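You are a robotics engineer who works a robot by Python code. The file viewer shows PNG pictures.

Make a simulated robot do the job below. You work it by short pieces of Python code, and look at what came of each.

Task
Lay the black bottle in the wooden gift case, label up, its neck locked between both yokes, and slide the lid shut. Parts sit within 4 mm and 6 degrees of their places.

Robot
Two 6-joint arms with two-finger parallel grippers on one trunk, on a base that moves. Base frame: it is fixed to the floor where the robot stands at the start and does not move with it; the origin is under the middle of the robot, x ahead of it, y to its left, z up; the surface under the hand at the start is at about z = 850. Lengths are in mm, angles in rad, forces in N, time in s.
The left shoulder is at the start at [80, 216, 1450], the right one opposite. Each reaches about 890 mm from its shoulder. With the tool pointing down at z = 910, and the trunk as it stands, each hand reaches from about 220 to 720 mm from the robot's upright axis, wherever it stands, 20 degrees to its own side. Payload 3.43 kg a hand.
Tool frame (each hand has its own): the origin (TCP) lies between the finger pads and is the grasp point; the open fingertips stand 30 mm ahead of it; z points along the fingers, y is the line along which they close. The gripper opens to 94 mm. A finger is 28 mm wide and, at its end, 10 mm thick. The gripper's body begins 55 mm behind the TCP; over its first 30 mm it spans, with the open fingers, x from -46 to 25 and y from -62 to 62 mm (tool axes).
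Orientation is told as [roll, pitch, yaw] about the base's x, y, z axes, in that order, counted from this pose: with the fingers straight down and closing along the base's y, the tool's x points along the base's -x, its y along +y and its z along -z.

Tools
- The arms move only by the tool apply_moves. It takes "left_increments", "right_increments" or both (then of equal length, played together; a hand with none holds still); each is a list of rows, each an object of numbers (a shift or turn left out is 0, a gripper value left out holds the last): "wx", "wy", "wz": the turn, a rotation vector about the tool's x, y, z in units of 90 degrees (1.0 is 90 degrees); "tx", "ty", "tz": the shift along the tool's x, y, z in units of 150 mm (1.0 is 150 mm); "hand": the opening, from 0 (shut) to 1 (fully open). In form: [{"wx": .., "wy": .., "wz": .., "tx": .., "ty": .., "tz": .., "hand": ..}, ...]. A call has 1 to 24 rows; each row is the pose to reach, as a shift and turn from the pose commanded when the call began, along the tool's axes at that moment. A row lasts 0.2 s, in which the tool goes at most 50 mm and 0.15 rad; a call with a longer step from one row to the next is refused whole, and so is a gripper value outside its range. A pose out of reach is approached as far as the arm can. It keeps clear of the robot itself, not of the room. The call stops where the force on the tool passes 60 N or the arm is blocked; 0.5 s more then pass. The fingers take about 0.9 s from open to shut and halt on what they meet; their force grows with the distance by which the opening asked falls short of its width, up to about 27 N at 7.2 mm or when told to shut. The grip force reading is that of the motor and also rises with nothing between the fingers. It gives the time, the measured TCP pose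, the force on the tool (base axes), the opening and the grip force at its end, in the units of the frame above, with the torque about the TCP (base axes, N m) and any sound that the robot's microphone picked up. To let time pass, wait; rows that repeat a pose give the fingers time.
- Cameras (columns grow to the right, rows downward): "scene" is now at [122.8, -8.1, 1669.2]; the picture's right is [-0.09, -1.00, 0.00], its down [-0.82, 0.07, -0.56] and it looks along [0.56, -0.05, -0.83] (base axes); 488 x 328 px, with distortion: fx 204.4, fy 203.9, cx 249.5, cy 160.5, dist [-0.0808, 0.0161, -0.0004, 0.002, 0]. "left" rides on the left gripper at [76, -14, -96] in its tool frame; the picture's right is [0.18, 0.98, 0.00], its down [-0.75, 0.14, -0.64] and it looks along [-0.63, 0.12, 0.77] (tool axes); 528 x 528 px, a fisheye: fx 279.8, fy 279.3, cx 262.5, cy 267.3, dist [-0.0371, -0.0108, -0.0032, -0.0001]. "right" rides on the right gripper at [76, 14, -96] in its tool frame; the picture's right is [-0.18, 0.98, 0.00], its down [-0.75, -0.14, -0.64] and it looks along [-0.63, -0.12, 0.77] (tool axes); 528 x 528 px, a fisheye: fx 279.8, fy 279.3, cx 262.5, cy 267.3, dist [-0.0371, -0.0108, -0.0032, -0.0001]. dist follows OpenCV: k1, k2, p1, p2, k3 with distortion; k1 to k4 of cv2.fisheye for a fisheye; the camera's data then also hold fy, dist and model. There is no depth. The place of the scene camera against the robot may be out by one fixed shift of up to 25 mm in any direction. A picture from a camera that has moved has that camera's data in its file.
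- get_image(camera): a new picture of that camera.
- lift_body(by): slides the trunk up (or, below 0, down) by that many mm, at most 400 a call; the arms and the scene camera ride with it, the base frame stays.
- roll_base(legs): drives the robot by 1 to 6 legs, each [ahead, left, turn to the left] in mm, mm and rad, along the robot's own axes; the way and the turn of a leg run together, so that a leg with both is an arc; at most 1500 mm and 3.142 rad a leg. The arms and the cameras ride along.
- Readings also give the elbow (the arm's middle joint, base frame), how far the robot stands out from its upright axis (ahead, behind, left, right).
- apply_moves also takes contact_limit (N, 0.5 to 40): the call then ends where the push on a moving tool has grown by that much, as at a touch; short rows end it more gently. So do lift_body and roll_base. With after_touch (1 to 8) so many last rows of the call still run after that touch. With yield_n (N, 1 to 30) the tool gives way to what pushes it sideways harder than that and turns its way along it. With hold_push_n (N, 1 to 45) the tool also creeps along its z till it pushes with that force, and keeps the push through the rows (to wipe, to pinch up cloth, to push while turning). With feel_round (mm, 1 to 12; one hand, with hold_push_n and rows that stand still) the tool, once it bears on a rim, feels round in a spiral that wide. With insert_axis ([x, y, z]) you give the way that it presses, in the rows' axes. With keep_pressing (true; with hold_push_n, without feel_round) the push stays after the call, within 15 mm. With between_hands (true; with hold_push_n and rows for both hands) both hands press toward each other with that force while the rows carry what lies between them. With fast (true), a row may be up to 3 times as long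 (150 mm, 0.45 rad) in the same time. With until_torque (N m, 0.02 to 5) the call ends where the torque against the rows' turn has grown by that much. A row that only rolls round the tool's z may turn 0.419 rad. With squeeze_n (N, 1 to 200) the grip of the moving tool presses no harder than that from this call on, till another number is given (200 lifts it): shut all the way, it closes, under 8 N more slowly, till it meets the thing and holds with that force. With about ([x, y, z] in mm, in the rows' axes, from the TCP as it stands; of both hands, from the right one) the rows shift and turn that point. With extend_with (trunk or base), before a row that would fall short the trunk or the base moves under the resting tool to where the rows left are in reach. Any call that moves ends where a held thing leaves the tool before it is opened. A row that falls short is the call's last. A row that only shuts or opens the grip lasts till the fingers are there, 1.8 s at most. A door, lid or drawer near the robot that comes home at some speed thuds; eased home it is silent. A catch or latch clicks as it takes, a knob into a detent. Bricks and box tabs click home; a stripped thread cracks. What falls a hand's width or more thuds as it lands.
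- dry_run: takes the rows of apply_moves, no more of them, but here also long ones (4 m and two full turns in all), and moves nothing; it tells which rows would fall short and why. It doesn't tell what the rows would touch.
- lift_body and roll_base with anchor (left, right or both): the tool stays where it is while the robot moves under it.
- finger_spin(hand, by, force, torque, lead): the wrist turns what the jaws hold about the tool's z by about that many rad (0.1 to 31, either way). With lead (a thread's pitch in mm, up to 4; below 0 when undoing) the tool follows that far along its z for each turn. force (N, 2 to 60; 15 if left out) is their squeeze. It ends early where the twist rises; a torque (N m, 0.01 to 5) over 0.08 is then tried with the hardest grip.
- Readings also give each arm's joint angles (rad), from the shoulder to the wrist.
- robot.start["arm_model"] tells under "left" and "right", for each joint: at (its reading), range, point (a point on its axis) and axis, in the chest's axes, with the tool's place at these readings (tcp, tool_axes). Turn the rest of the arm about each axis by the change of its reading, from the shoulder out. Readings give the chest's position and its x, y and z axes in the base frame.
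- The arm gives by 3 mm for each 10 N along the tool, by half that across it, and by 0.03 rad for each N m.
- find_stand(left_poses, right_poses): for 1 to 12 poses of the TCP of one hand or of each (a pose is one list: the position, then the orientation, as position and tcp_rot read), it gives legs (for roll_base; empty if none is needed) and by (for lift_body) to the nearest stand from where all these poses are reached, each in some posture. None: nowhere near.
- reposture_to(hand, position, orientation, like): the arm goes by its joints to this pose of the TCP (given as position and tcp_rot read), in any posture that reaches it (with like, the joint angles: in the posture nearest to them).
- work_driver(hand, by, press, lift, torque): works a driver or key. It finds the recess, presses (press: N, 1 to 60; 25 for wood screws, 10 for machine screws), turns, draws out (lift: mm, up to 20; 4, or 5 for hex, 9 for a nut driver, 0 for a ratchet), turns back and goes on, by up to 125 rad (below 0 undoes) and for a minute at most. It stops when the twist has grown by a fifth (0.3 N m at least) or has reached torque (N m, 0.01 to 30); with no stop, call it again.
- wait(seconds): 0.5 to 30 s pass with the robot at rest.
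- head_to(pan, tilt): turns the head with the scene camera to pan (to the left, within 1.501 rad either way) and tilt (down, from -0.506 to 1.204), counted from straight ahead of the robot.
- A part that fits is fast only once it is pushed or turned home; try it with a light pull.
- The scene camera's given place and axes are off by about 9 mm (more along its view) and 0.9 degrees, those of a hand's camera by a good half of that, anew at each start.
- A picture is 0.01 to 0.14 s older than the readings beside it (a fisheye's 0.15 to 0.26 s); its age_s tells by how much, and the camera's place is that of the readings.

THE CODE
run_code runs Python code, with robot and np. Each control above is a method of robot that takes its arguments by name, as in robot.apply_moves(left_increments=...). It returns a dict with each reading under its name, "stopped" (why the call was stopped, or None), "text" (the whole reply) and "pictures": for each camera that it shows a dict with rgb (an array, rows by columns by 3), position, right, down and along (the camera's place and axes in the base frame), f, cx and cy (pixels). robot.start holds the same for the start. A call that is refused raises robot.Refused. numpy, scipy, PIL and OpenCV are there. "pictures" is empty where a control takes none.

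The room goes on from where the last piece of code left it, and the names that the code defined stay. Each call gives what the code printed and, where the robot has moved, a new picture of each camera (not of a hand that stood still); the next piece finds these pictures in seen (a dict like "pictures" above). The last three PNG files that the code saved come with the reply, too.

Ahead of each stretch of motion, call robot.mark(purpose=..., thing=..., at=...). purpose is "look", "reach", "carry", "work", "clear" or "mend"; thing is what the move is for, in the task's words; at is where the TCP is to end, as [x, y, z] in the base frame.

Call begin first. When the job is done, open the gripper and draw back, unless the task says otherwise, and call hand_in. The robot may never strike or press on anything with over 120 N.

Request:
begin()

```text
The code runs in /workdir/runs/start0.
t: 0.0
left_position: [569.4, 235.6, 1000.0]
left_tcp_rot: [-0.001, 0.0, 0.001]
left_force: [-0.4, 0.0, 0.9]
left_torque: [0.0, 0.01, 0.0]
left_finger_gap: 93.9
left_grip_force: 0.1
left_joint angles: [0.042, 0.41, 0.0, 1.506, 0.0, -1.916, -0.042]
left_elbow: [260.5, 224.0, 1133.9]
right_position: [541.8, -150.9, 999.9]
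right_tcp_rot: [0.0, 0.001, -0.001]
right_force: [0.1, 0.8, 0.5]
right_torque: [0.01, -0.01, 0.0]
right_finger_gap: 93.9
right_grip_force: 0.1
right_joint angles: [-0.14, 0.346, 0.0, 1.606, 0.0, -1.951, 0.14]
right_elbow: [235.2, -195.6, 1121.9]
trunk travel left (down, up): [-781.0, 59.0]
robot x, y, heading: [-0.4, -5.4, -0.0]
stands out: [616.0, 332.0, 305.0, 304.0]
chest position: [1.5, 0.4, 1449.8]
chest axes: [[1.0, 0.0, -0.0003], [0.0, 1.0, 0.0], [0.0003, 0.0, 1.0]]
head pan, tilt: [-0.087, 0.972]
at 0 s; pictures: scene, right, left
```

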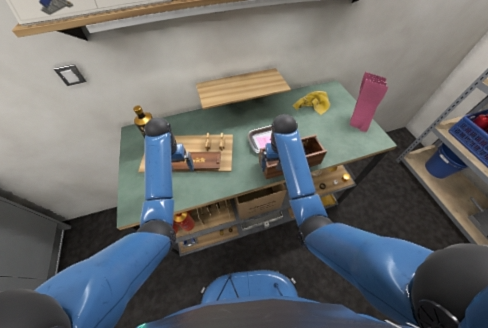

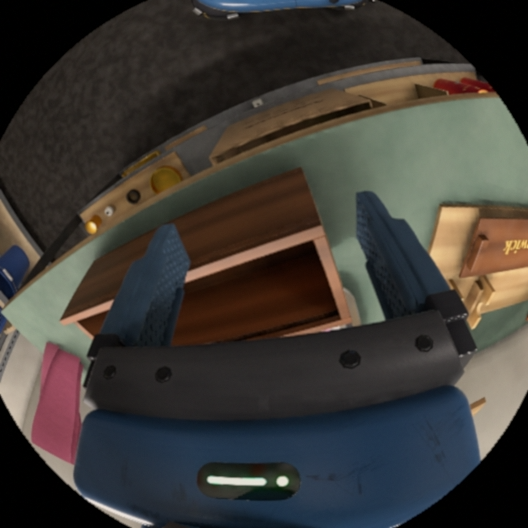

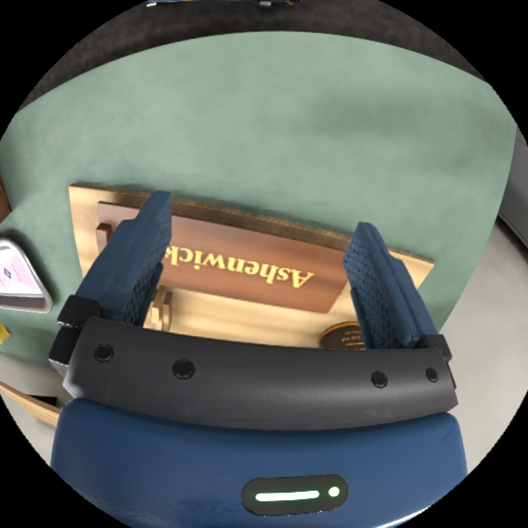

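```python
from PIL import Image
import cv2, os, json
print(robot.start.keys())
for k,v in robot.start.items():
    if k not in('pictures','text'): print(k,v)
P=robot.start['pictures']
for c in P:
    print(c,{k:v for k,v in P[c].items() if k!='rgb'})
def save(img,name,box=None,s=3):
    im=Image.fromarray(np.asarray(img).astype(np.uint8))
    if box: im=im.crop(box)
    im=im.resize((int(im.width*s),int(im.height*s)),Image.BICUBIC)
    im.save(name); return name
save(P['scene']['rgb'],'a.png',(100,60,400,260),4)
print(os.getcwd())
```

```text
dict_keys(['stopped', 'text', 't', 'left_position', 'left_tcp_rot', 'left_force', 'left_torque', 'left_finger_gap', 'left_grip_force', 'left_joint angles', 'left_elbow', 'right_position', 'right_tcp_rot', 'right_force', 'right_torque', 'right_finger_gap', 'right_grip_force', 'right_joint angles', 'right_elbow', 'trunk travel left (down, up)', 'robot x, y, heading', 'stands out', 'chest position', 'chest axes', 'head pan, tilt', 'pictures', 'arm_model'])
stopped None
t 0.0
left_position [569.4, 235.6, 1000.0]
left_tcp_rot [-0.001, 0.0, 0.001]
left_force [-0.4, 0.0, 0.9]
left_torque [0.0, 0.01, 0.0]
left_finger_gap 93.9
left_grip_force 0.1
left_joint angles [0.042, 0.41, 0.0, 1.506, 0.0, -1.916, -0.042]
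left_elbow [260.5, 224.0, 1133.9]
right_position [541.8, -150.9, 999.9]
right_tcp_rot [0.0, 0.001, -0.001]
right_force [0.1, 0.8, 0.5]
right_torque [0.01, -0.01, 0.0]
right_finger_gap 93.9
right_grip_force 0.1
right_joint angles [-0.14, 0.346, 0.0, 1.606, 0.0, -1.951, 0.14]
right_elbow [235.2, -195.6, 1121.9]
trunk travel left (down, up) [-781.0, 59.0]
robot x, y, heading [-0.4, -5.4, -0.0]
stands out [616.0, 332.0, 305.0, 304.0]
chest position [1.5, 0.4, 1449.8]
chest axes [[1.0, 0.0, -0.0003], [0.0, 1.0, 0.0], [0.0003, 0.0, 1.0]]
head pan, tilt [-0.087, 0.972]
arm_model {'left': {'at': [0.04119, 0.4098, 0.0, 1.50692, 0.0, -1.9169, -0.04119], 'range': [[-1.8675, 1.8675], [-1.15192, 2.16421], [0.0, 0.0], [0.03491, 2.56563], [-2.86234, 2.86234], [-2.00713, 2.00713], [-3.00197, 3.00197]], 'point': [[79.6, 215.6, 102.1], [79.6, 215.6, 0.2], [122.9, 217.4, -99.5], [257.9, 223.0, -317.4], [366.0, 227.4, -317.7], [568.9, 235.8, -244.4], [569.0, 235.8, -314.4]], 'axis': [[-0.0003, 0.0, 1.0], [0.0412, -0.9992, 0.0], [0.0, 0.0, 0.0], [0.0412, -0.9992, 0.0], [-0.9398, -0.0387, -0.3394], [0.0412, -0.9992, -0.0001], [-0.0002, -0.0001, 1.0]], 'slides': [False, False, False, False, False, False, False], 'tcp': [569.0, 235.8, -449.4], 'tool_axes': [[-1.0, 0.0, -0.0002], [0.0, 1.0, 0.0001], [0.0002, 0.0001, -1.0]]}, 'right': {'at': [-0.13945, 0.34558, 0.0, 1.60605, 0.0, -1.95163, 0.13945], 'range': [[-1.8675, 1.8675], [-1.15192, 2.16421], [0.0, 0.0], [0.03491, 2.56563], [-2.86234, 2.86234], [-2.00713, 2.00713], [-3.00197, 3.00197]], 'point': [[79.6, -215.7, 102.1], [79.6, -215.7, 0.2], [116.1, -210.5, -102.1], [235.8, -193.7, -328.2], [342.8, -178.7, -324.8], [541.3, -150.8, -244.4], [541.3, -150.8, -314.4]], 'axis': [[0.0003, 0.0, -1.0], [0.1391, -0.9903, 0.0], [0.0, 0.0, 0.0], [0.1391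, -0.9903, 0.0], [0.9192, 0.1291, 0.3719], [0.139, -0.9903, 0.0001], [0.0002, -0.0001, -1.0]], 'slides': [False, False, False, False, False, False, False], 'tcp': [541.4, -150.8, -449.4], 'tool_axes': [[-1.0, 0.0, -0.0002], [0.0, 1.0, -0.0001], [0.0002, -0.0001, -1.0]]}}
scene {'position': array([ 122.8,   -8.1, 1669.2]), 'right': array([-0.0872, -0.9962,  0.    ]), 'down': array([-0.8229,  0.072 , -0.5636]), 'along': array([ 0.5614, -0.0492, -0.8261]), 'f': 204.4, 'cx': 249.5, 'cy': 160.5, 'fy': 203.9, 'dist': array([-0.0808,  0.0161, -0.0004,  0.002 ,  0.    ]), 'model': 'radial', 'age_s': 0.024}
right {'position': array([ 465.6, -136. , 1096.1]), 'right': array([ 0.1828,  0.9831, -0.001 ]), 'down': array([ 0.7547, -0.1397,  0.6411]), 'along': array([ 0.6301, -0.118 , -0.7675]), 'f': 279.8, 'cx': 262.5, 'cy': 267.3, 'fy': 279.3, 'dist': array([-0.0371, -0.0108, -0.0032, -0.0001]), 'model': 'fisheye', 'age_s': 0.225}
left {'position': array([ 493.8,  221.2, 1094.8]), 'right': array([-1.835e-01,  9.830e-01,  2.000e-04]), 'down': array([0.7542, 0.1407, 0.6415]), 'along': array([ 0.6305,  0.1178, -0.7672]), 'f': 279.8, 'cx': 262.5, 'cy': 267.3, 'fy': 279.3, 'dist': array([-0.0371, -0.0108, -0.0032, -0.0001]), 'model': 'fisheye', 'age_s': 0.163}
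/workdir/runs/start0
at 0 s; pictures: a.png
```

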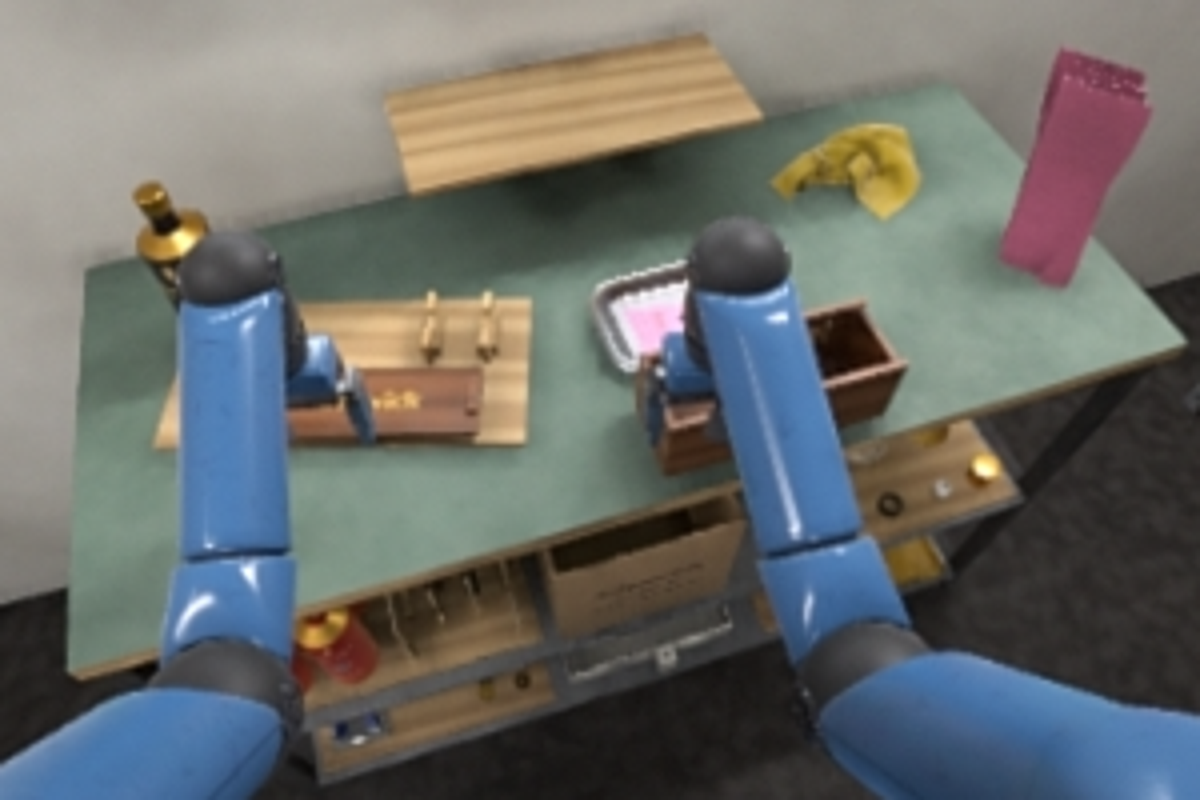

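```python
save(P['left']['rgb'],'a.png',(0,120,528,420),2.6)
save(P['right']['rgb'],'b.png',(0,120,528,420),2.6)
save(P['scene']['rgb'],'c.png',(120,90,250,190),9)
```

```text
at 0 s; pictures: a.png, b.png, c.png
```

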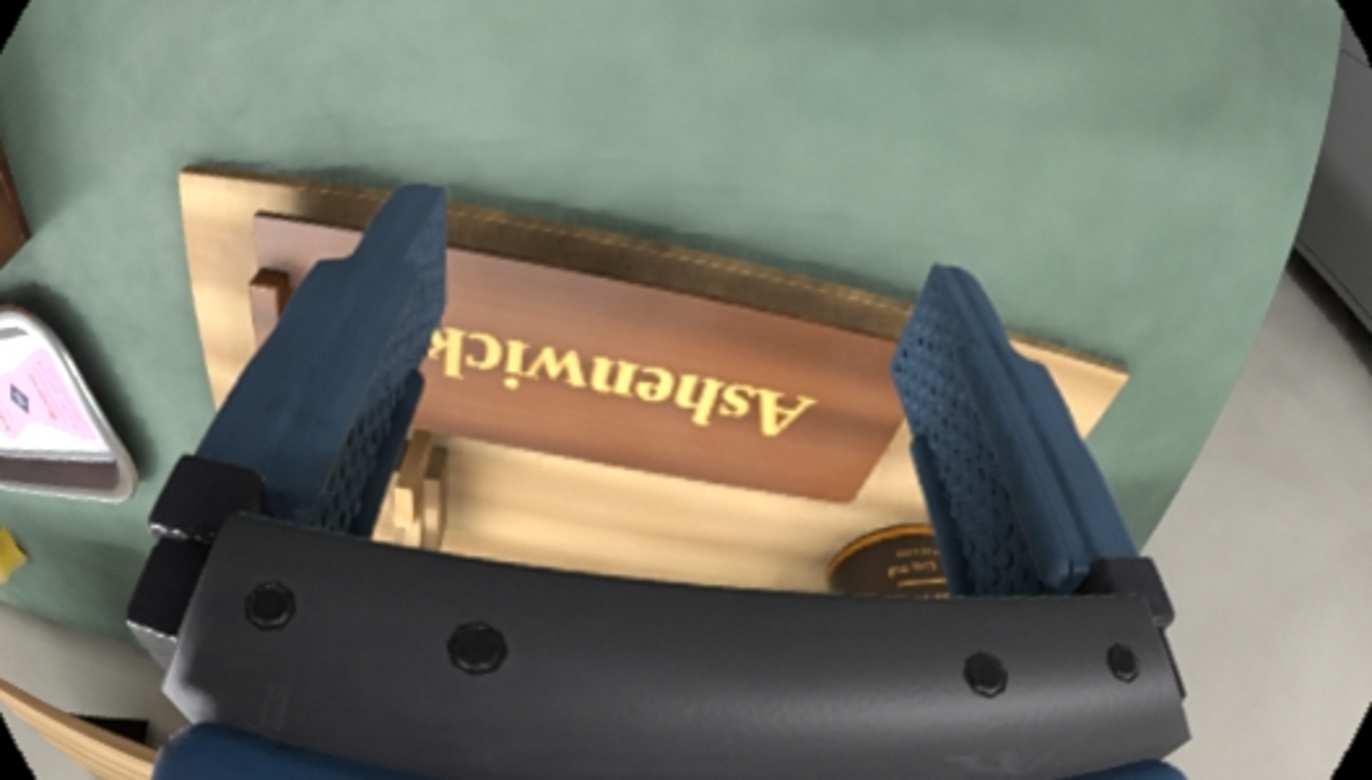

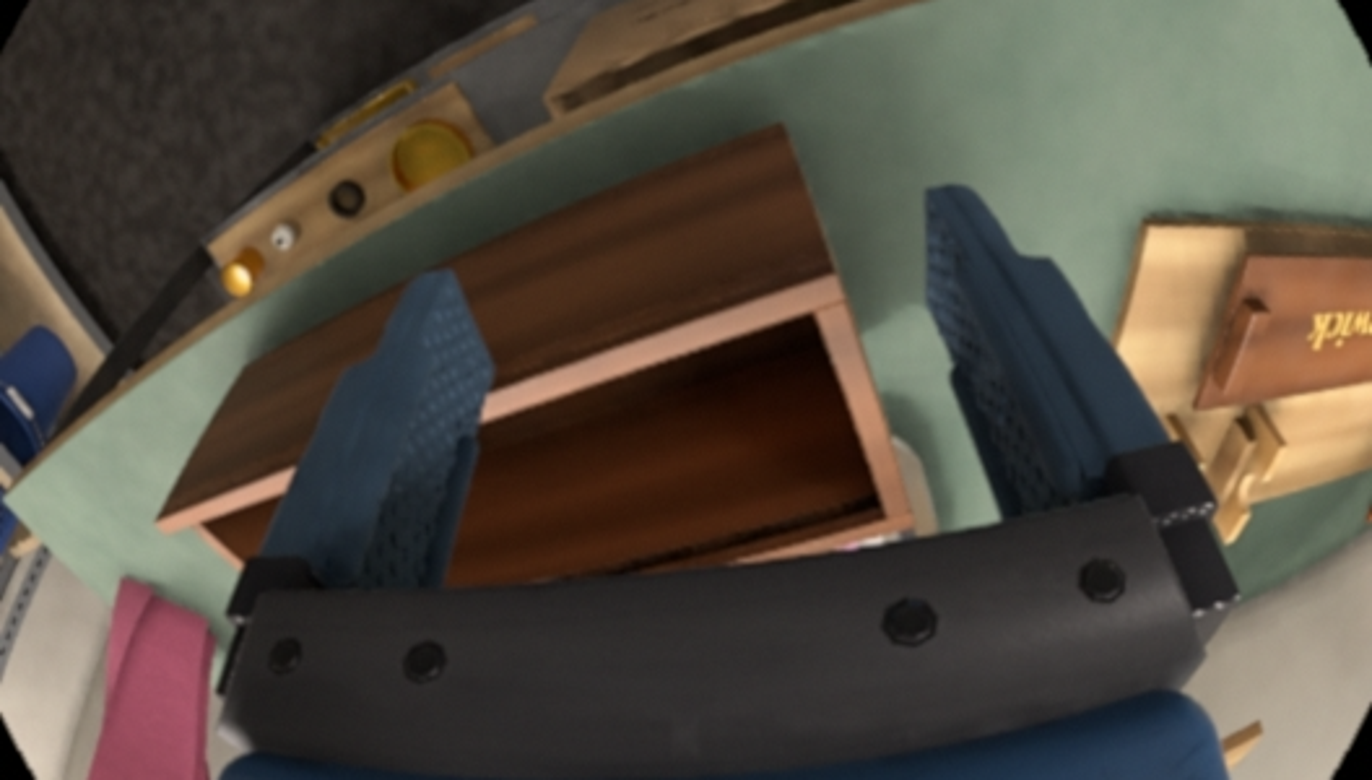

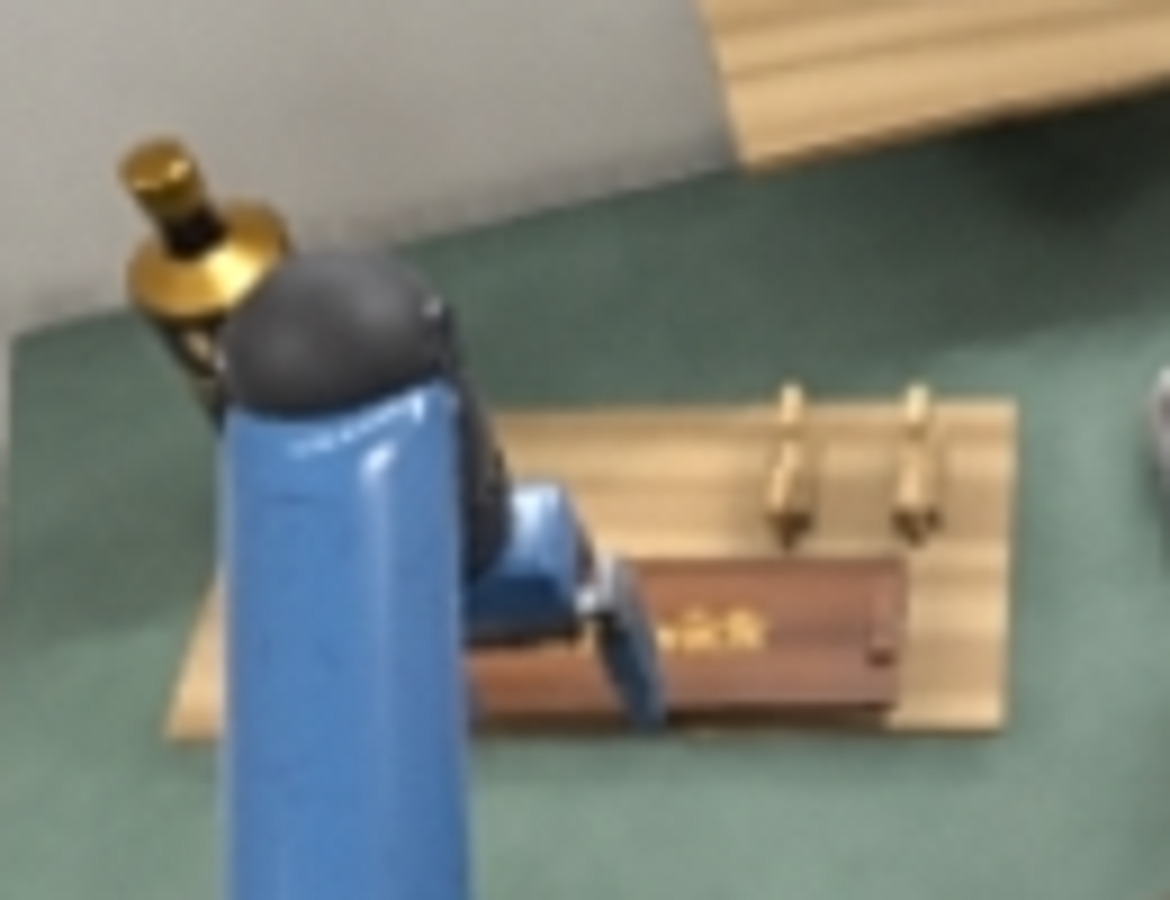

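```python
from scipy.spatial.transform import Rotation as Rot
from scipy.optimize import least_squares
np.set_printoptions(precision=3,suppress=True,linewidth=160)
def KD(c): return np.array([[c['f'],0,c['cx']],[0,c['fy'],c['cy']],[0,0,1.]]),np.array(c['dist'],float)
def Rc(c):
    M=np.array([c['right'],c['down'],c['along']],float).T
    u,s,vt=np.linalg.svd(M); return u@vt
def ray(c,uv):
    K,D=KD(c); p=np.array(uv,float).reshape(-1,1,2)
    n=cv2.fisheye.undistortPoints(p,K,D) if c['model']=='fisheye' else cv2.undistortPointsIter(p,K,D,None,None,(3,50,1e-9))
    n=n.reshape(-1,2); d=np.c_[n,np.ones(len(n))]@Rc(c).T
    d/=np.linalg.norm(d,axis=1)[:,None]
    return d[0] if np.ndim(uv)==1 else d
def proj(c,X):
    X=np.array(X,float); one=X.ndim==1
    q=(X.reshape(-1,3)-c['position'])@Rc(c); K,D=KD(c)
    if c['model']=='fisheye':
        r=np.hypot(q[:,0],q[:,1]); th=np.arctan2(r,q[:,2])
        td=th*(1+D[0]*th**2+D[1]*th**4+D[2]*th**6+D[3]*th**8)
        s=td/np.maximum(r,1e-9); uv=np.c_[K[0,0]*q[:,0]*s+K[0,2],K[1,1]*q[:,1]*s+K[1,2]]
    else:
        x=q[:,0]/q[:,2]; y=q[:,1]/q[:,2]; r2=x*x+y*y; k=1+D[0]*r2+D[1]*r2**2+D[4]*r2**3
        xd=x*k+2*D[2]*x*y+D[3]*(r2+2*x*x); yd=y*k+D[2]*(r2+2*y*y)+2*D[3]*x*y
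        uv=np.c_[K[0,0]*xd+K[0,2],K[1,1]*yd+K[1,2]]
    return uv[0] if one else uv
def onz(c,uv,z):
    d=ray(c,uv); p=np.array(c['position']); return p+d*(z-p[2])/d[2]
def tri(obs):
    A=np.zeros((3,3));b=np.zeros(3)
    for c,uv in obs:
        d=ray(c,uv); M=np.eye(3)-np.outer(d,d); A+=M; b+=M@c['position']
    X=np.linalg.solve(A,b)
    return X,[np.round(proj(c,X)-uv,1) for c,uv in obs]
def avg(cam,n=6):
    ims=[];
    for i in range(n):
        r=robot.get_image(camera=cam); c=r['pictures'][cam]; ims.append(c['rgb'].astype(float))
    c=dict(c); c['rgb']=np.mean(ims,0); c['sd']=np.std(ims,0).mean(); return c
def ortho(c,z,xr,yr,res=0.5):
    xs=np.arange(xr[1],xr[0],-res); ys=np.arange(yr[1],yr[0],-res)
    Y,X=np.meshgrid(ys,xs); uv=proj(c,np.c_[X.ravel(),Y.ravel(),np.full(X.size,z)]).astype(np.float32)
    return cv2.remap(np.asarray(c['rgb']).astype(np.float32),uv[:,0].reshape(X.shape),uv[:,1].reshape(X.shape),cv2.INTER_CUBIC).clip(0,255)
S0,L0,R0=P['scene'],P['left'],P['right']
sA=lambda x,y:np.array([100+(x+.5)/4-.5,60+(y+.5)/4-.5])
sC=lambda x,y:np.array([120+(x+.5)/9-.5,90+(y+.5)/9-.5])
h=lambda x,y:np.array([(x+.5)/2.6-.5,120+(y+.5)/2.6-.5])
print('board near right',tri([(S0,sC(1003,727)),(L0,h(180,172)),(R0,h(1145,224))]))
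print('lid near right',tri([(S0,sC(897,705)),(L0,h(257,215)),(R0,h(1248,256))]))
print('lid far right',tri([(S0,sC(907,560)),(R0,h(1198,409))]))
print('case near left bottom',tri([(S0,sA(665,475)),(R0,h(782,124))]))
print('case near right top',tri([(S0,sA(908,364)),(R0,h(158,522))]))
print('case near right bottom',tri([(S0,sA(885,415)),(R0,h(247,366))]))
print('case far left top',tri([(S0,sA(640,356)),(R0,h(915,528))]))
print('table corner',tri([(S0,sA(1185,345)),(R0,h(5,492))]))
for n,p in dict(tl=(85,268),bl=(68,672),br=(1185,345),tr=(950,85)).items(): print(n,onz(S0,sA(*p),850))
c=avg('scene',4); print(c['sd'])
```

```text
board near right (array([612.751,  33.815, 864.39 ]), [array([0.1, 1.8]), array([-0.5,  2.1]), array([0.8, 5.3])])
lid near right (array([619.863,  85.409, 883.252]), [array([0.2, 1.6]), array([-0.2,  2.5]), array([0.6, 4.1])])
lid far right (array([713.878,  82.165, 881.102]), [array([-0.3,  1.3]), array([-0.9,  4.7])])
case near left bottom (array([ 540.598, -118.312,  902.742]), [array([0.8, 0.8]), array([4.9, 4.5])])
case near right top (array([ 629.253, -397.955,  948.584]), [array([0.4, 1.2]), array([2. , 4.3])])
case near right bottom (array([ 632.591, -404.118,  836.804]), [array([0.1, 1.4]), array([0.8, 4.9])])
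case far left top (array([665.696, -97.049, 951.461]), [array([-0.8,  0.9]), array([-3.6,  4.7])])
table corner (array([ 704.837, -847.852,  836.229]), [array([0.3, 1.6]), array([0.9, 3.2])])
tl [976.878 654.502 850.   ]
bl [393.413 517.539 850.   ]
br [ 705.475 -837.689  850.   ]
tr [1285.618 -710.628  850.   ]
0.6079063995988546
at 0 s; pictures: none, as the robot has not moved
```

```python
S0,L0,R0=avg('scene',8),avg('left',8),avg('right',8)
def gam(im,g=0.6): return (np.asarray(im,float).clip(0,255)/255)**g*255
save(R0['rgb'],'a.png',(420,190,528,350),7)
save(L0['rgb'],'b.png',(80,190,200,350),7)
save(gam(S0['rgb']),'c.png',(240,110,340,190),11)
print(S0['position'],L0['position'],R0['position'])
```

```text
[ 122.8   -8.1 1669.2] [ 493.8  221.2 1094.8] [ 465.6 -136.  1096.1]
at 0 s; pictures: a.png, b.png, c.png
```

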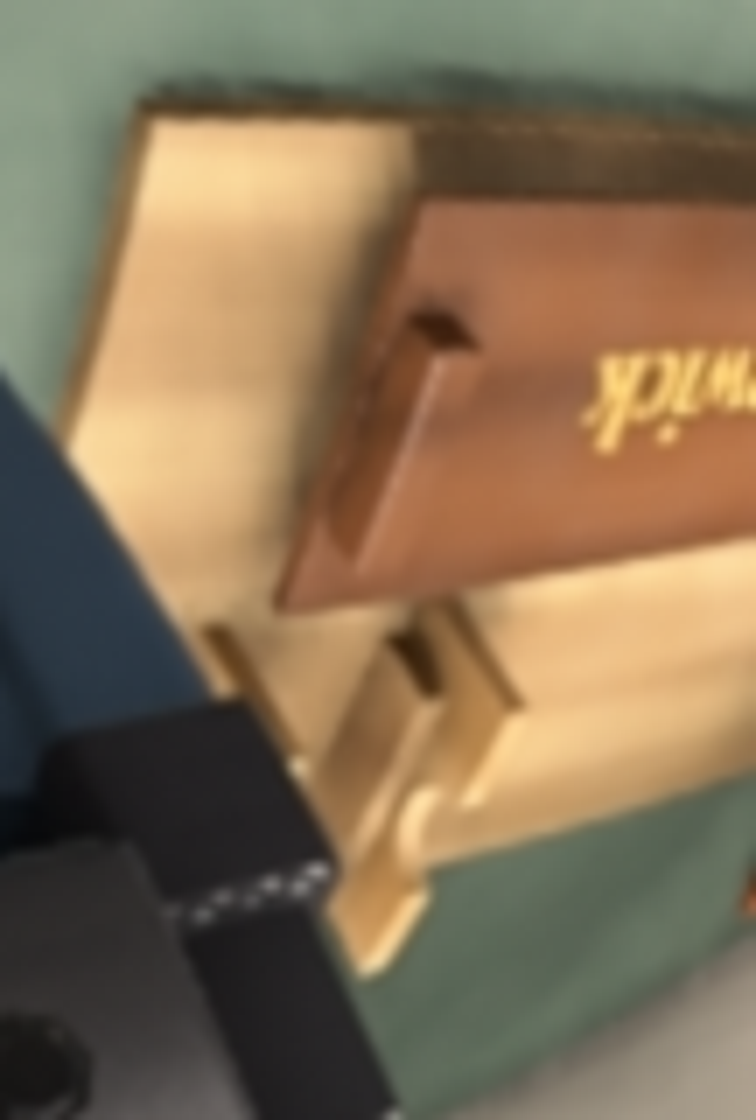

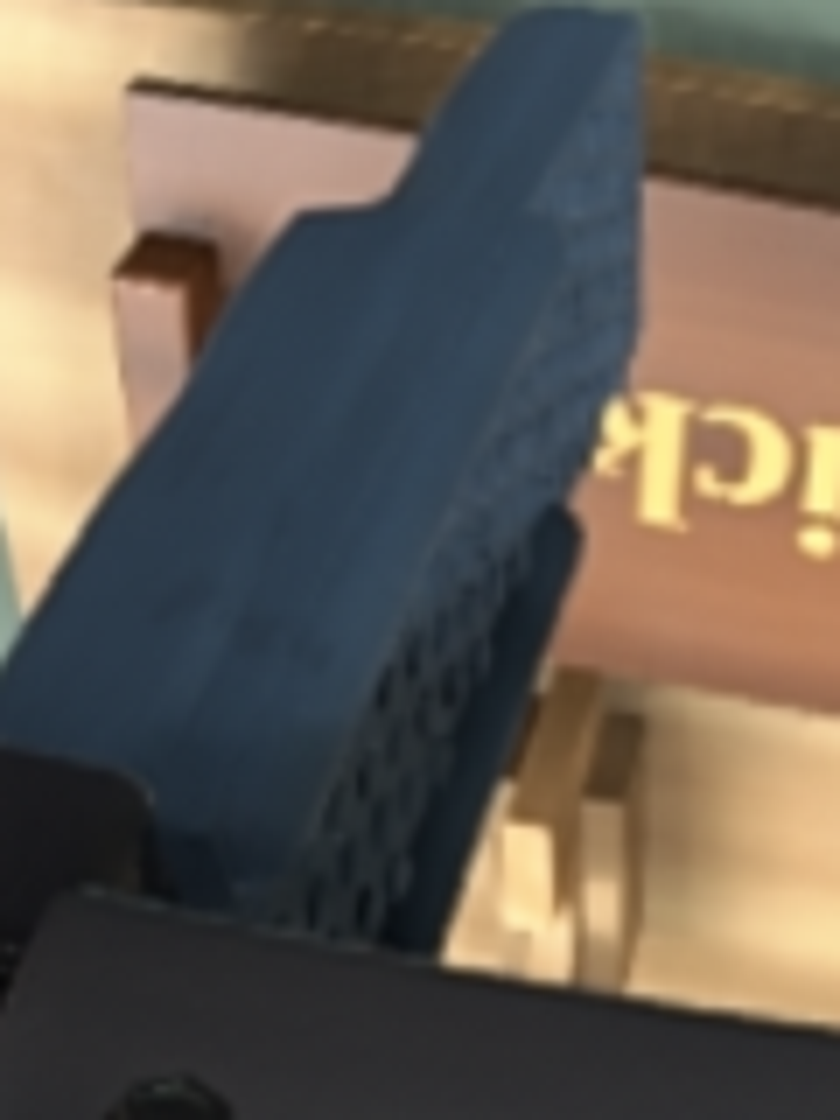

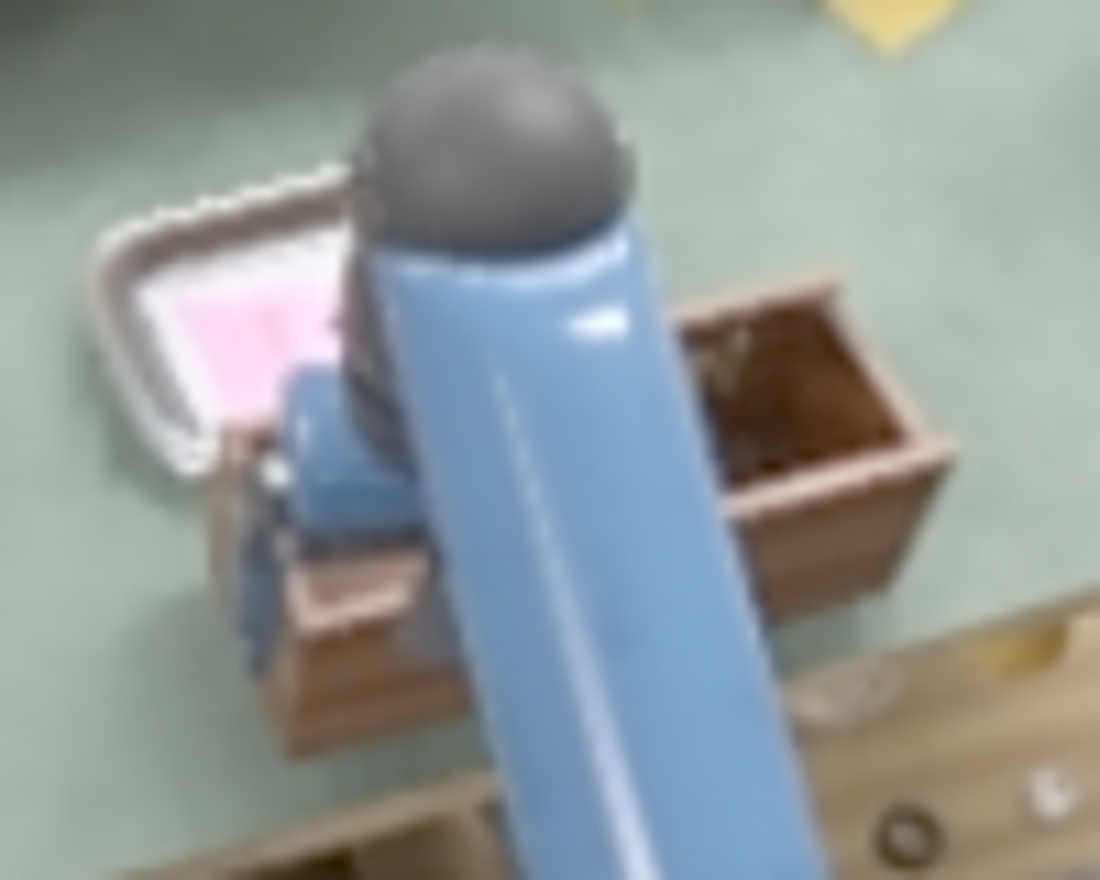

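```python
AM=robot.start['arm_model']
R_DOWN=np.diag([-1.,1,-1])
def rpy2R(r): return Rot.from_euler('xyz',r).as_matrix()@R_DOWN
def R2rpy(R): return Rot.from_matrix(R@R_DOWN.T).as_euler('xyz')
def Rz(a): return Rot.from_euler('z',a).as_matrix()
def Ry(a): return Rot.from_euler('y',a).as_matrix()
def Rx(a): return Rot.from_euler('x',a).as_matrix()
D2R=np.pi/180
def rod(a,t):
    K=np.array([[0,-a[2],a[1]],[a[2],0,-a[0]],[-a[1],a[0],0]]); return np.eye(3)+np.sin(t)*K+(1-np.cos(t))*K@K
def fk(hand,q,chest,pts=False):
    m=AM[hand]; R=np.eye(3); t=np.zeros(3); PP=[];AX=[]
    for i in range(7):
        a=np.array(m['axis'][i]); p=np.array(m['point'][i])
        PP.append(R@p+t); AX.append(R@a)
        if np.linalg.norm(a)<.5: continue
        Ri=rod(a/np.linalg.norm(a),q[i]-m['at'][i]); t=t+R@(p-Ri@p); R=R@Ri
    cp,cR=chest
    p=cR@(R@np.array(m['tcp'])+t)+cp; Rt=cR@R@np.array(m['tool_axes']).T
    if pts: return p,Rt,np.array(PP)@cR.T+cp,np.array(AX)@cR.T
    return p,Rt
def ik(hand,p,R,chest,q0,it=60):
    rg=np.array(AM[hand]['range']); q=np.array(q0,float)
    for k in range(it):
        pp,RR,PP,AX=fk(hand,q,chest,True)
        e=np.r_[(p-pp)/300,Rot.from_matrix(R@RR.T).as_rotvec()]
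        if np.linalg.norm(e)<1e-4: break
        J=np.r_[np.cross(AX,pp-PP).T/300,AX.T]
        dq=J.T@np.linalg.solve(J@J.T+1e-3*np.eye(6),e); dq*=min(1,.3/max(1e-9,abs(dq).max()))
        q=np.clip(q+dq,rg[:,0],rg[:,1])
    return q,np.linalg.norm(e[:3])*300,np.linalg.norm(e[3:])
ST=dict(robot.start)
def chest_of(s=None):
    s=s or ST; return np.array(s['chest position']),np.array(s['chest axes']).T
for hd in('left','right'): print(fk(hd,ST[hd+'_joint angles'],chest_of()))
for z in (200,300,400): print(z,onz(S0,(250,270),z),onz(S0,(218,276),z),onz(S0,(285,273),z),onz(R0,(280,12),z))
print('bottle top',[onz(S0,sC(157,163),z) for z in(1080,1110,1140)])
print('bottle foot',onz(L0,h(915,523),862))
print('yoke L near horn',tri([(L0,(80+528/7,190+822/7)),(R0,(420+430/7,190+790/7))]))
print('yokes',[onz(S0,sC(*p),912) for p in[(792,388),(783,505),(918,388),(912,505)]])
print('shelf',[onz(S0,sA(*p),z) for z in(1000,1100) for p in[(410,193),(763,118),(385,95)]])
save(S0['rgb'],'a.png',(195,125,240,160),24)
save(gam(S0['rgb'],.8),'b.png',None,2.8)
```

```text
(array([ 570.501,  236.603, 1000.041]), array([[-1.,  0.,  0.],
       [ 0.,  1.,  0.],
       [-0.,  0., -1.]]))
(array([ 543.038, -150.103, 1000.418]), array([[-1.   , -0.   ,  0.001],
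       [ 0.   ,  1.   ,  0.   ],
       [-0.001,  0.   , -1.   ]]))
200 [263.293 -22.894 200.   ] [244.154 184.785 200.   ] [ 224.816 -245.788  200.   ] [237.382 -41.598 200.   ]
300 [253.73  -21.887 300.   ] [235.894 171.657 300.   ] [ 217.873 -229.61   300.   ] [262.85  -52.133 300.   ]
400 [244.168 -20.88  400.   ] [227.634 158.528 400.   ] [ 210.929 -213.432  400.   ] [288.318 -62.668 400.   ]
bottle top [array([ 847.811,  426.785, 1080.   ]), array([ 810.896,  404.642, 1110.   ]), array([ 773.981,  382.499, 1140.   ])]
bottle foot [757.286 395.275 862.   ]
yoke L near horn (array([754.41 , 138.648, 889.599]), [array([-1. ,  4.4]), array([-0.3, -3.7])])
yokes [array([823.017, 140.209, 912.   ]), array([740.201, 142.368, 912.   ]), array([816.523,  70.468, 912.   ]), array([734.052,  74.298, 912.   ])]
shelf [array([ 907.624,  155.102, 1000.   ]), array([1015.089, -302.893, 1000.   ]), array([1113.323,  200.231, 1000.   ]), array([ 790.346,  130.714, 1100.   ]), array([ 881.752, -258.841, 1100.   ]), array([ 965.307,  169.1  , 1100.   ])]
at 0 s; pictures: a.png, b.png
```

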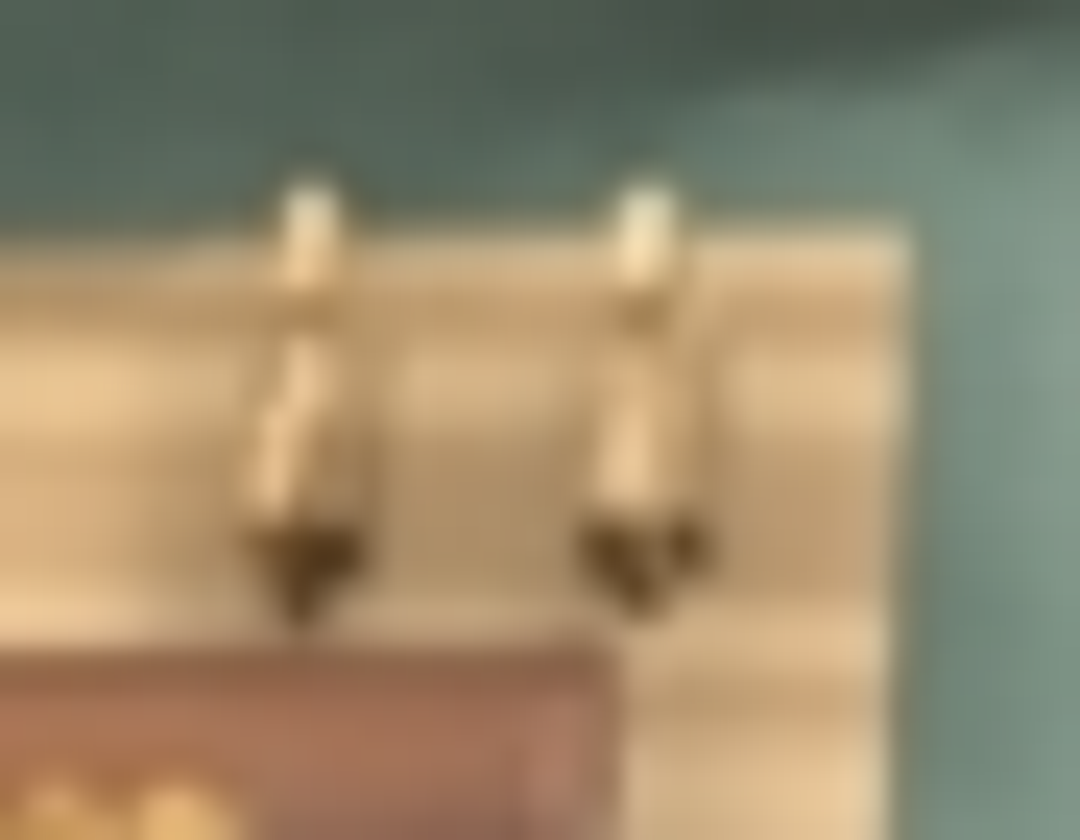

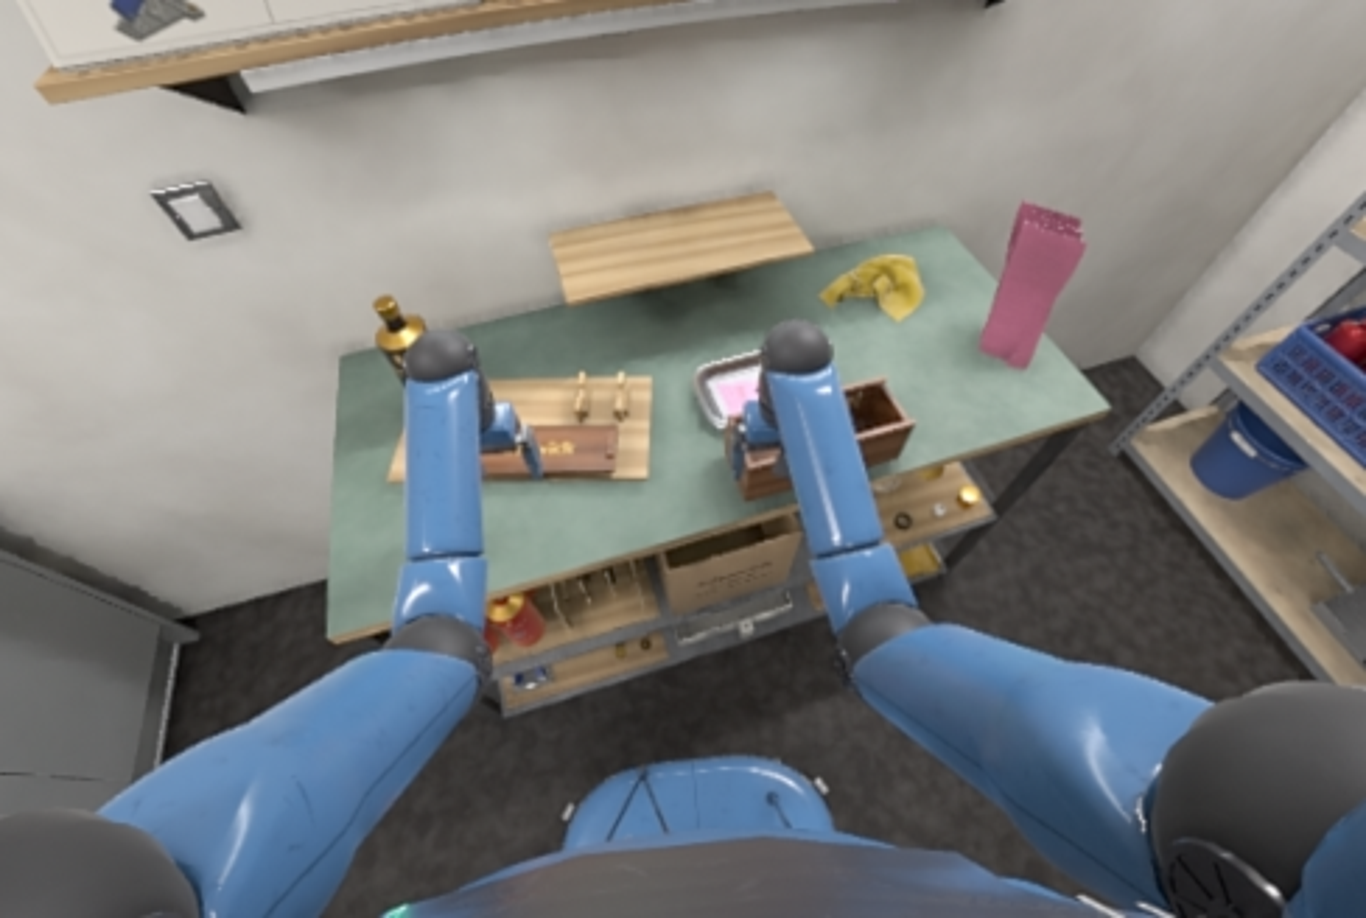

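```python
for b,t in[((782,124),(836,276)),((247,366),(158,522))]:
    B=onz(R0,h(*b),850); d=ray(R0,h(*t)); p=R0['position']; s=np.dot(B[:2]-p[:2],d[:2])/np.dot(d[:2],d[:2]); print(B,p+s*d)
for n,p in dict(nl=(836,276),nr=(158,522),fl=(915,528),nl_in=(815,314),fl_in=(884,517)).items(): print(n,onz(R0,h(*p),955))
for p in [(503,713),(945,575)]: print(onz(S0,np.array(p)/2.8,0),onz(S0,np.array(p)/2.8,100))
for p in [(128,283),(288,232)]: print(onz(S0,sC(*p),1040))
a,b=ray(S0,sC(130,290)),ray(S0,sC(284,222)); print('bottle dia',np.arccos(a@b)*np.linalg.norm(np.array([790,400,1040])-S0['position']))
for n,p in dict(nr=(257,215),fl=(852,503)).items(): print('lid',n,onz(L0,h(*p),880))
save(gam(R0['rgb'],.55),'a.png',(230,150,380,350),6)
save(ortho(L0,880,(580,840),(0,480),.4),'b.png',None,1)
```

```text
[ 555.865 -117.46   850.   ] [ 555.834 -117.311  955.325]
[ 616.394 -386.807  850.   ] [ 616.875 -386.517  953.269]
nl [ 556.042 -117.267  955.   ]
nr [ 615.042 -383.481  955.   ]
fl [654.943 -95.132 955.   ]
nl_in [ 565.88  -123.003  955.   ]
fl_in [ 646.51  -105.772  955.   ]
[429.66  504.727   0.   ] [411.276 474.004 100.   ]
[ 717.079 -829.988    0.   ] [ 681.476 -780.749  100.   ]
[ 807.748  449.632 1040.   ]
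[ 835.582  374.184 1040.   ]
bottle dia 78.41961780374984
lid nr [619.013  83.889 880.   ]
lid fl [726.788 344.071 880.   ]
at 0 s; pictures: a.png, b.png
```

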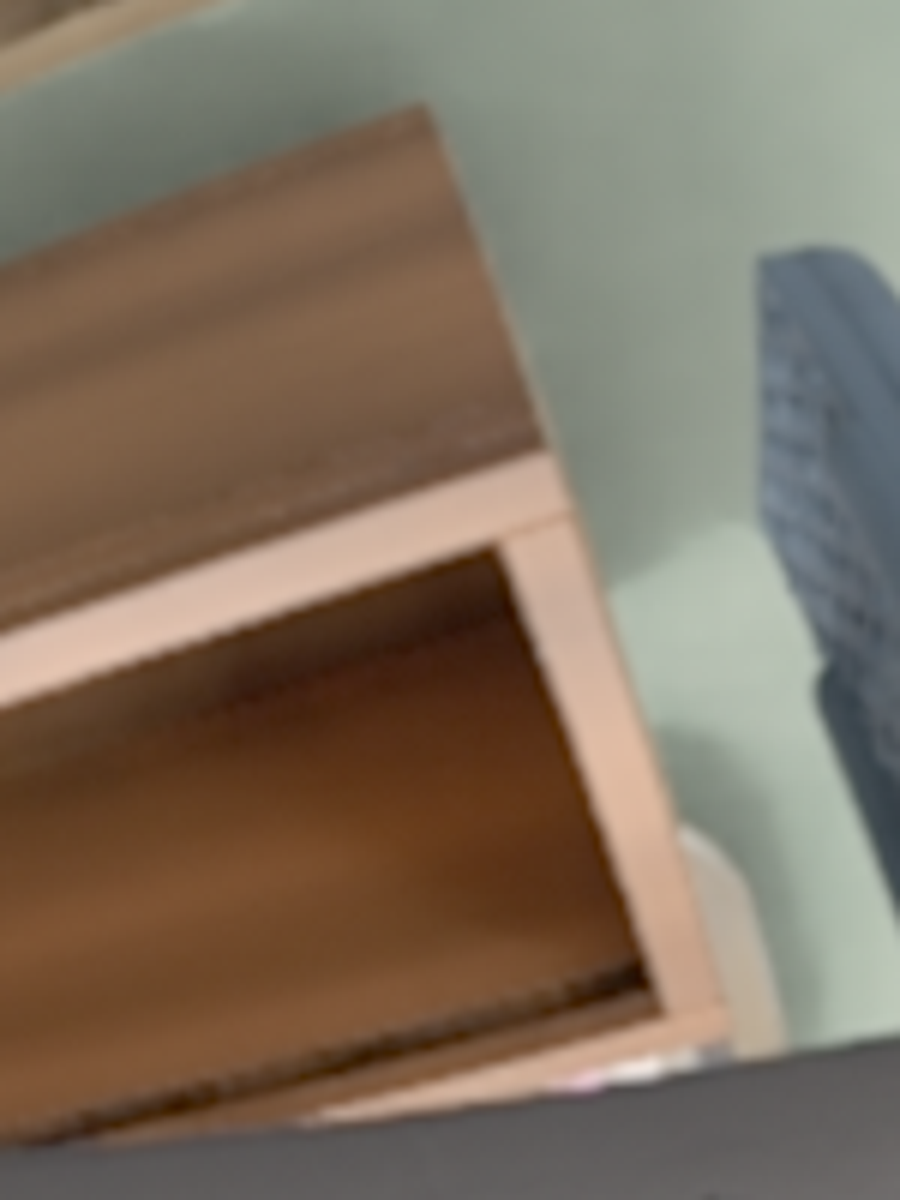

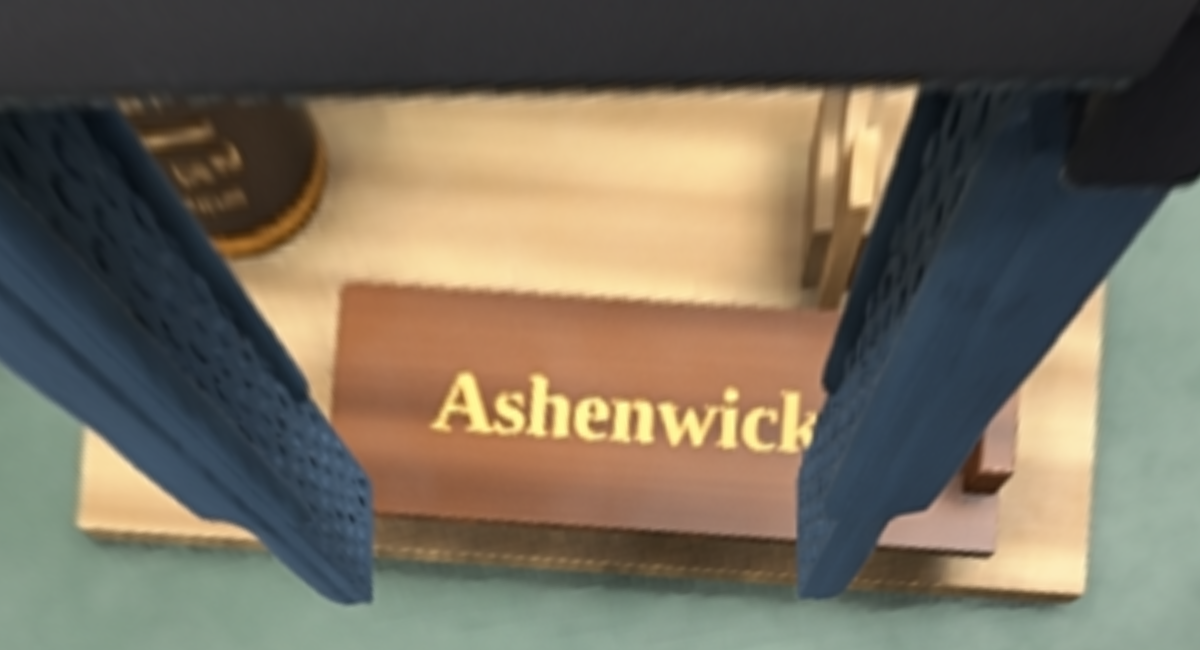

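```python
VIEWS={}
def upd(r):
    for k,v in r.items():
        if k not in('pictures',): ST[k]=v
    return r
def pose(hd): return np.array(ST[hd+'_position'],float),rpy2R(ST[hd+'_tcp_rot'])
def snap(tag,cams=('scene','left','right'),n=4):
    for c in cams:
        v=avg(c,n); v['cam']=c
        if c!='scene': v['tcp']=pose(c); v['gap']=ST[c+'_finger_gap']
        VIEWS[c[0].upper()+str(tag)]=v
for c,v in(('scene',S0),('left',L0),('right',R0)):
    v['cam']=c
    if c!='scene': v['tcp']=pose(c); v['gap']=94
    VIEWS[c[0].upper()+'0']=v
robot.mark(purpose='reach',thing='lower yoke',at=[768,-198,1000])
r=upd(robot.roll_base(legs=[[105,-52,0.0436]])); print(r['text'])
snap(1)
```

```text
t: 2.2
left_position: [668.1, 212.4, 998.9]
left_tcp_rot: [0.001, 0.002, 0.044]
left_force: [-0.4, -0.5, 0.2]
left_torque: [0.01, 0.01, 0.03]
left_finger_gap: 93.9
left_grip_force: 0.0
left_joint angles: [0.04, 0.41, 0.0, 1.508, 0.0, -1.918, -0.04]
left_elbow: [353.2, 186.2, 1131.9]
right_position: [657.1, -176.4, 998.2]
right_tcp_rot: [0.0, 0.002, 0.044]
right_force: [0.0, -0.9, -0.8]
right_torque: [-0.01, -0.02, 0.01]
right_finger_gap: 93.9
right_grip_force: 0.0
right_joint angles: [-0.14, 0.346, 0.0, 1.606, 0.0, -1.951, 0.14]
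right_elbow: [353.6, -231.9, 1121.8]
trunk travel left (down, up): [-781.0, 59.0]
robot x, y, heading: [108.2, -47.0, 0.04]
stands out: [617.0, 400.0, 349.0, 350.0]
chest position: [110.4, -49.1, 1449.0]
chest axes: [[0.9991, 0.0434, -0.0016], [-0.0434, 0.9991, 0.0007], [0.0017, -0.0006, 1.0]]
head pan, tilt: [-0.087, 0.972]
at 2 s; pictures: scene, right, left
```

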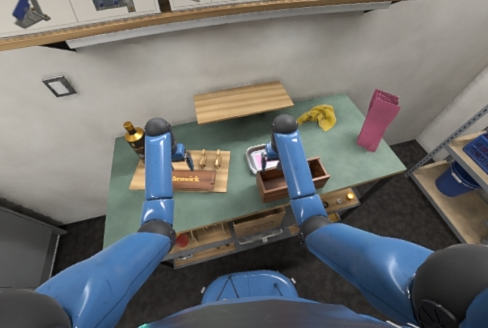

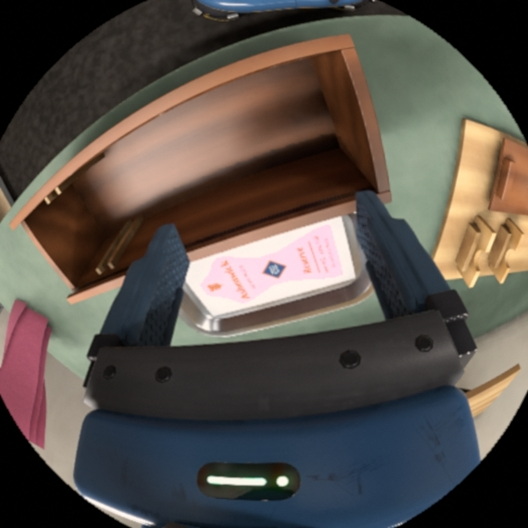

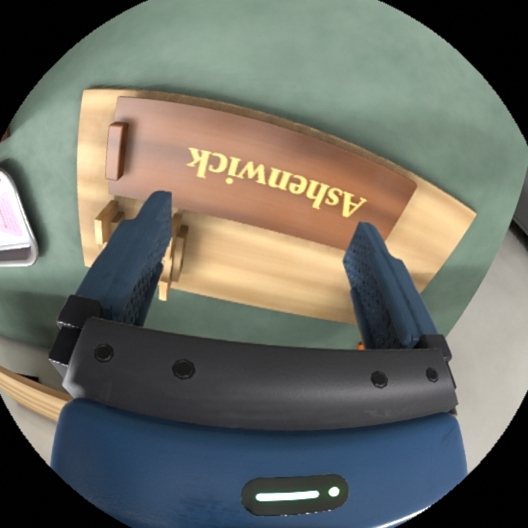

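```python
V=VIEWS
save(gam(V['R1']['rgb'],.55),'a.png',(0,140,180,320),6)
save(V['R1']['rgb'],'b.png',(428,110,528,300),7)
save(gam(V['R1']['rgb'],.55),'c.png',(260,20,420,220),6)
```

```text
at 2 s; pictures: a.png, b.png, c.png
```

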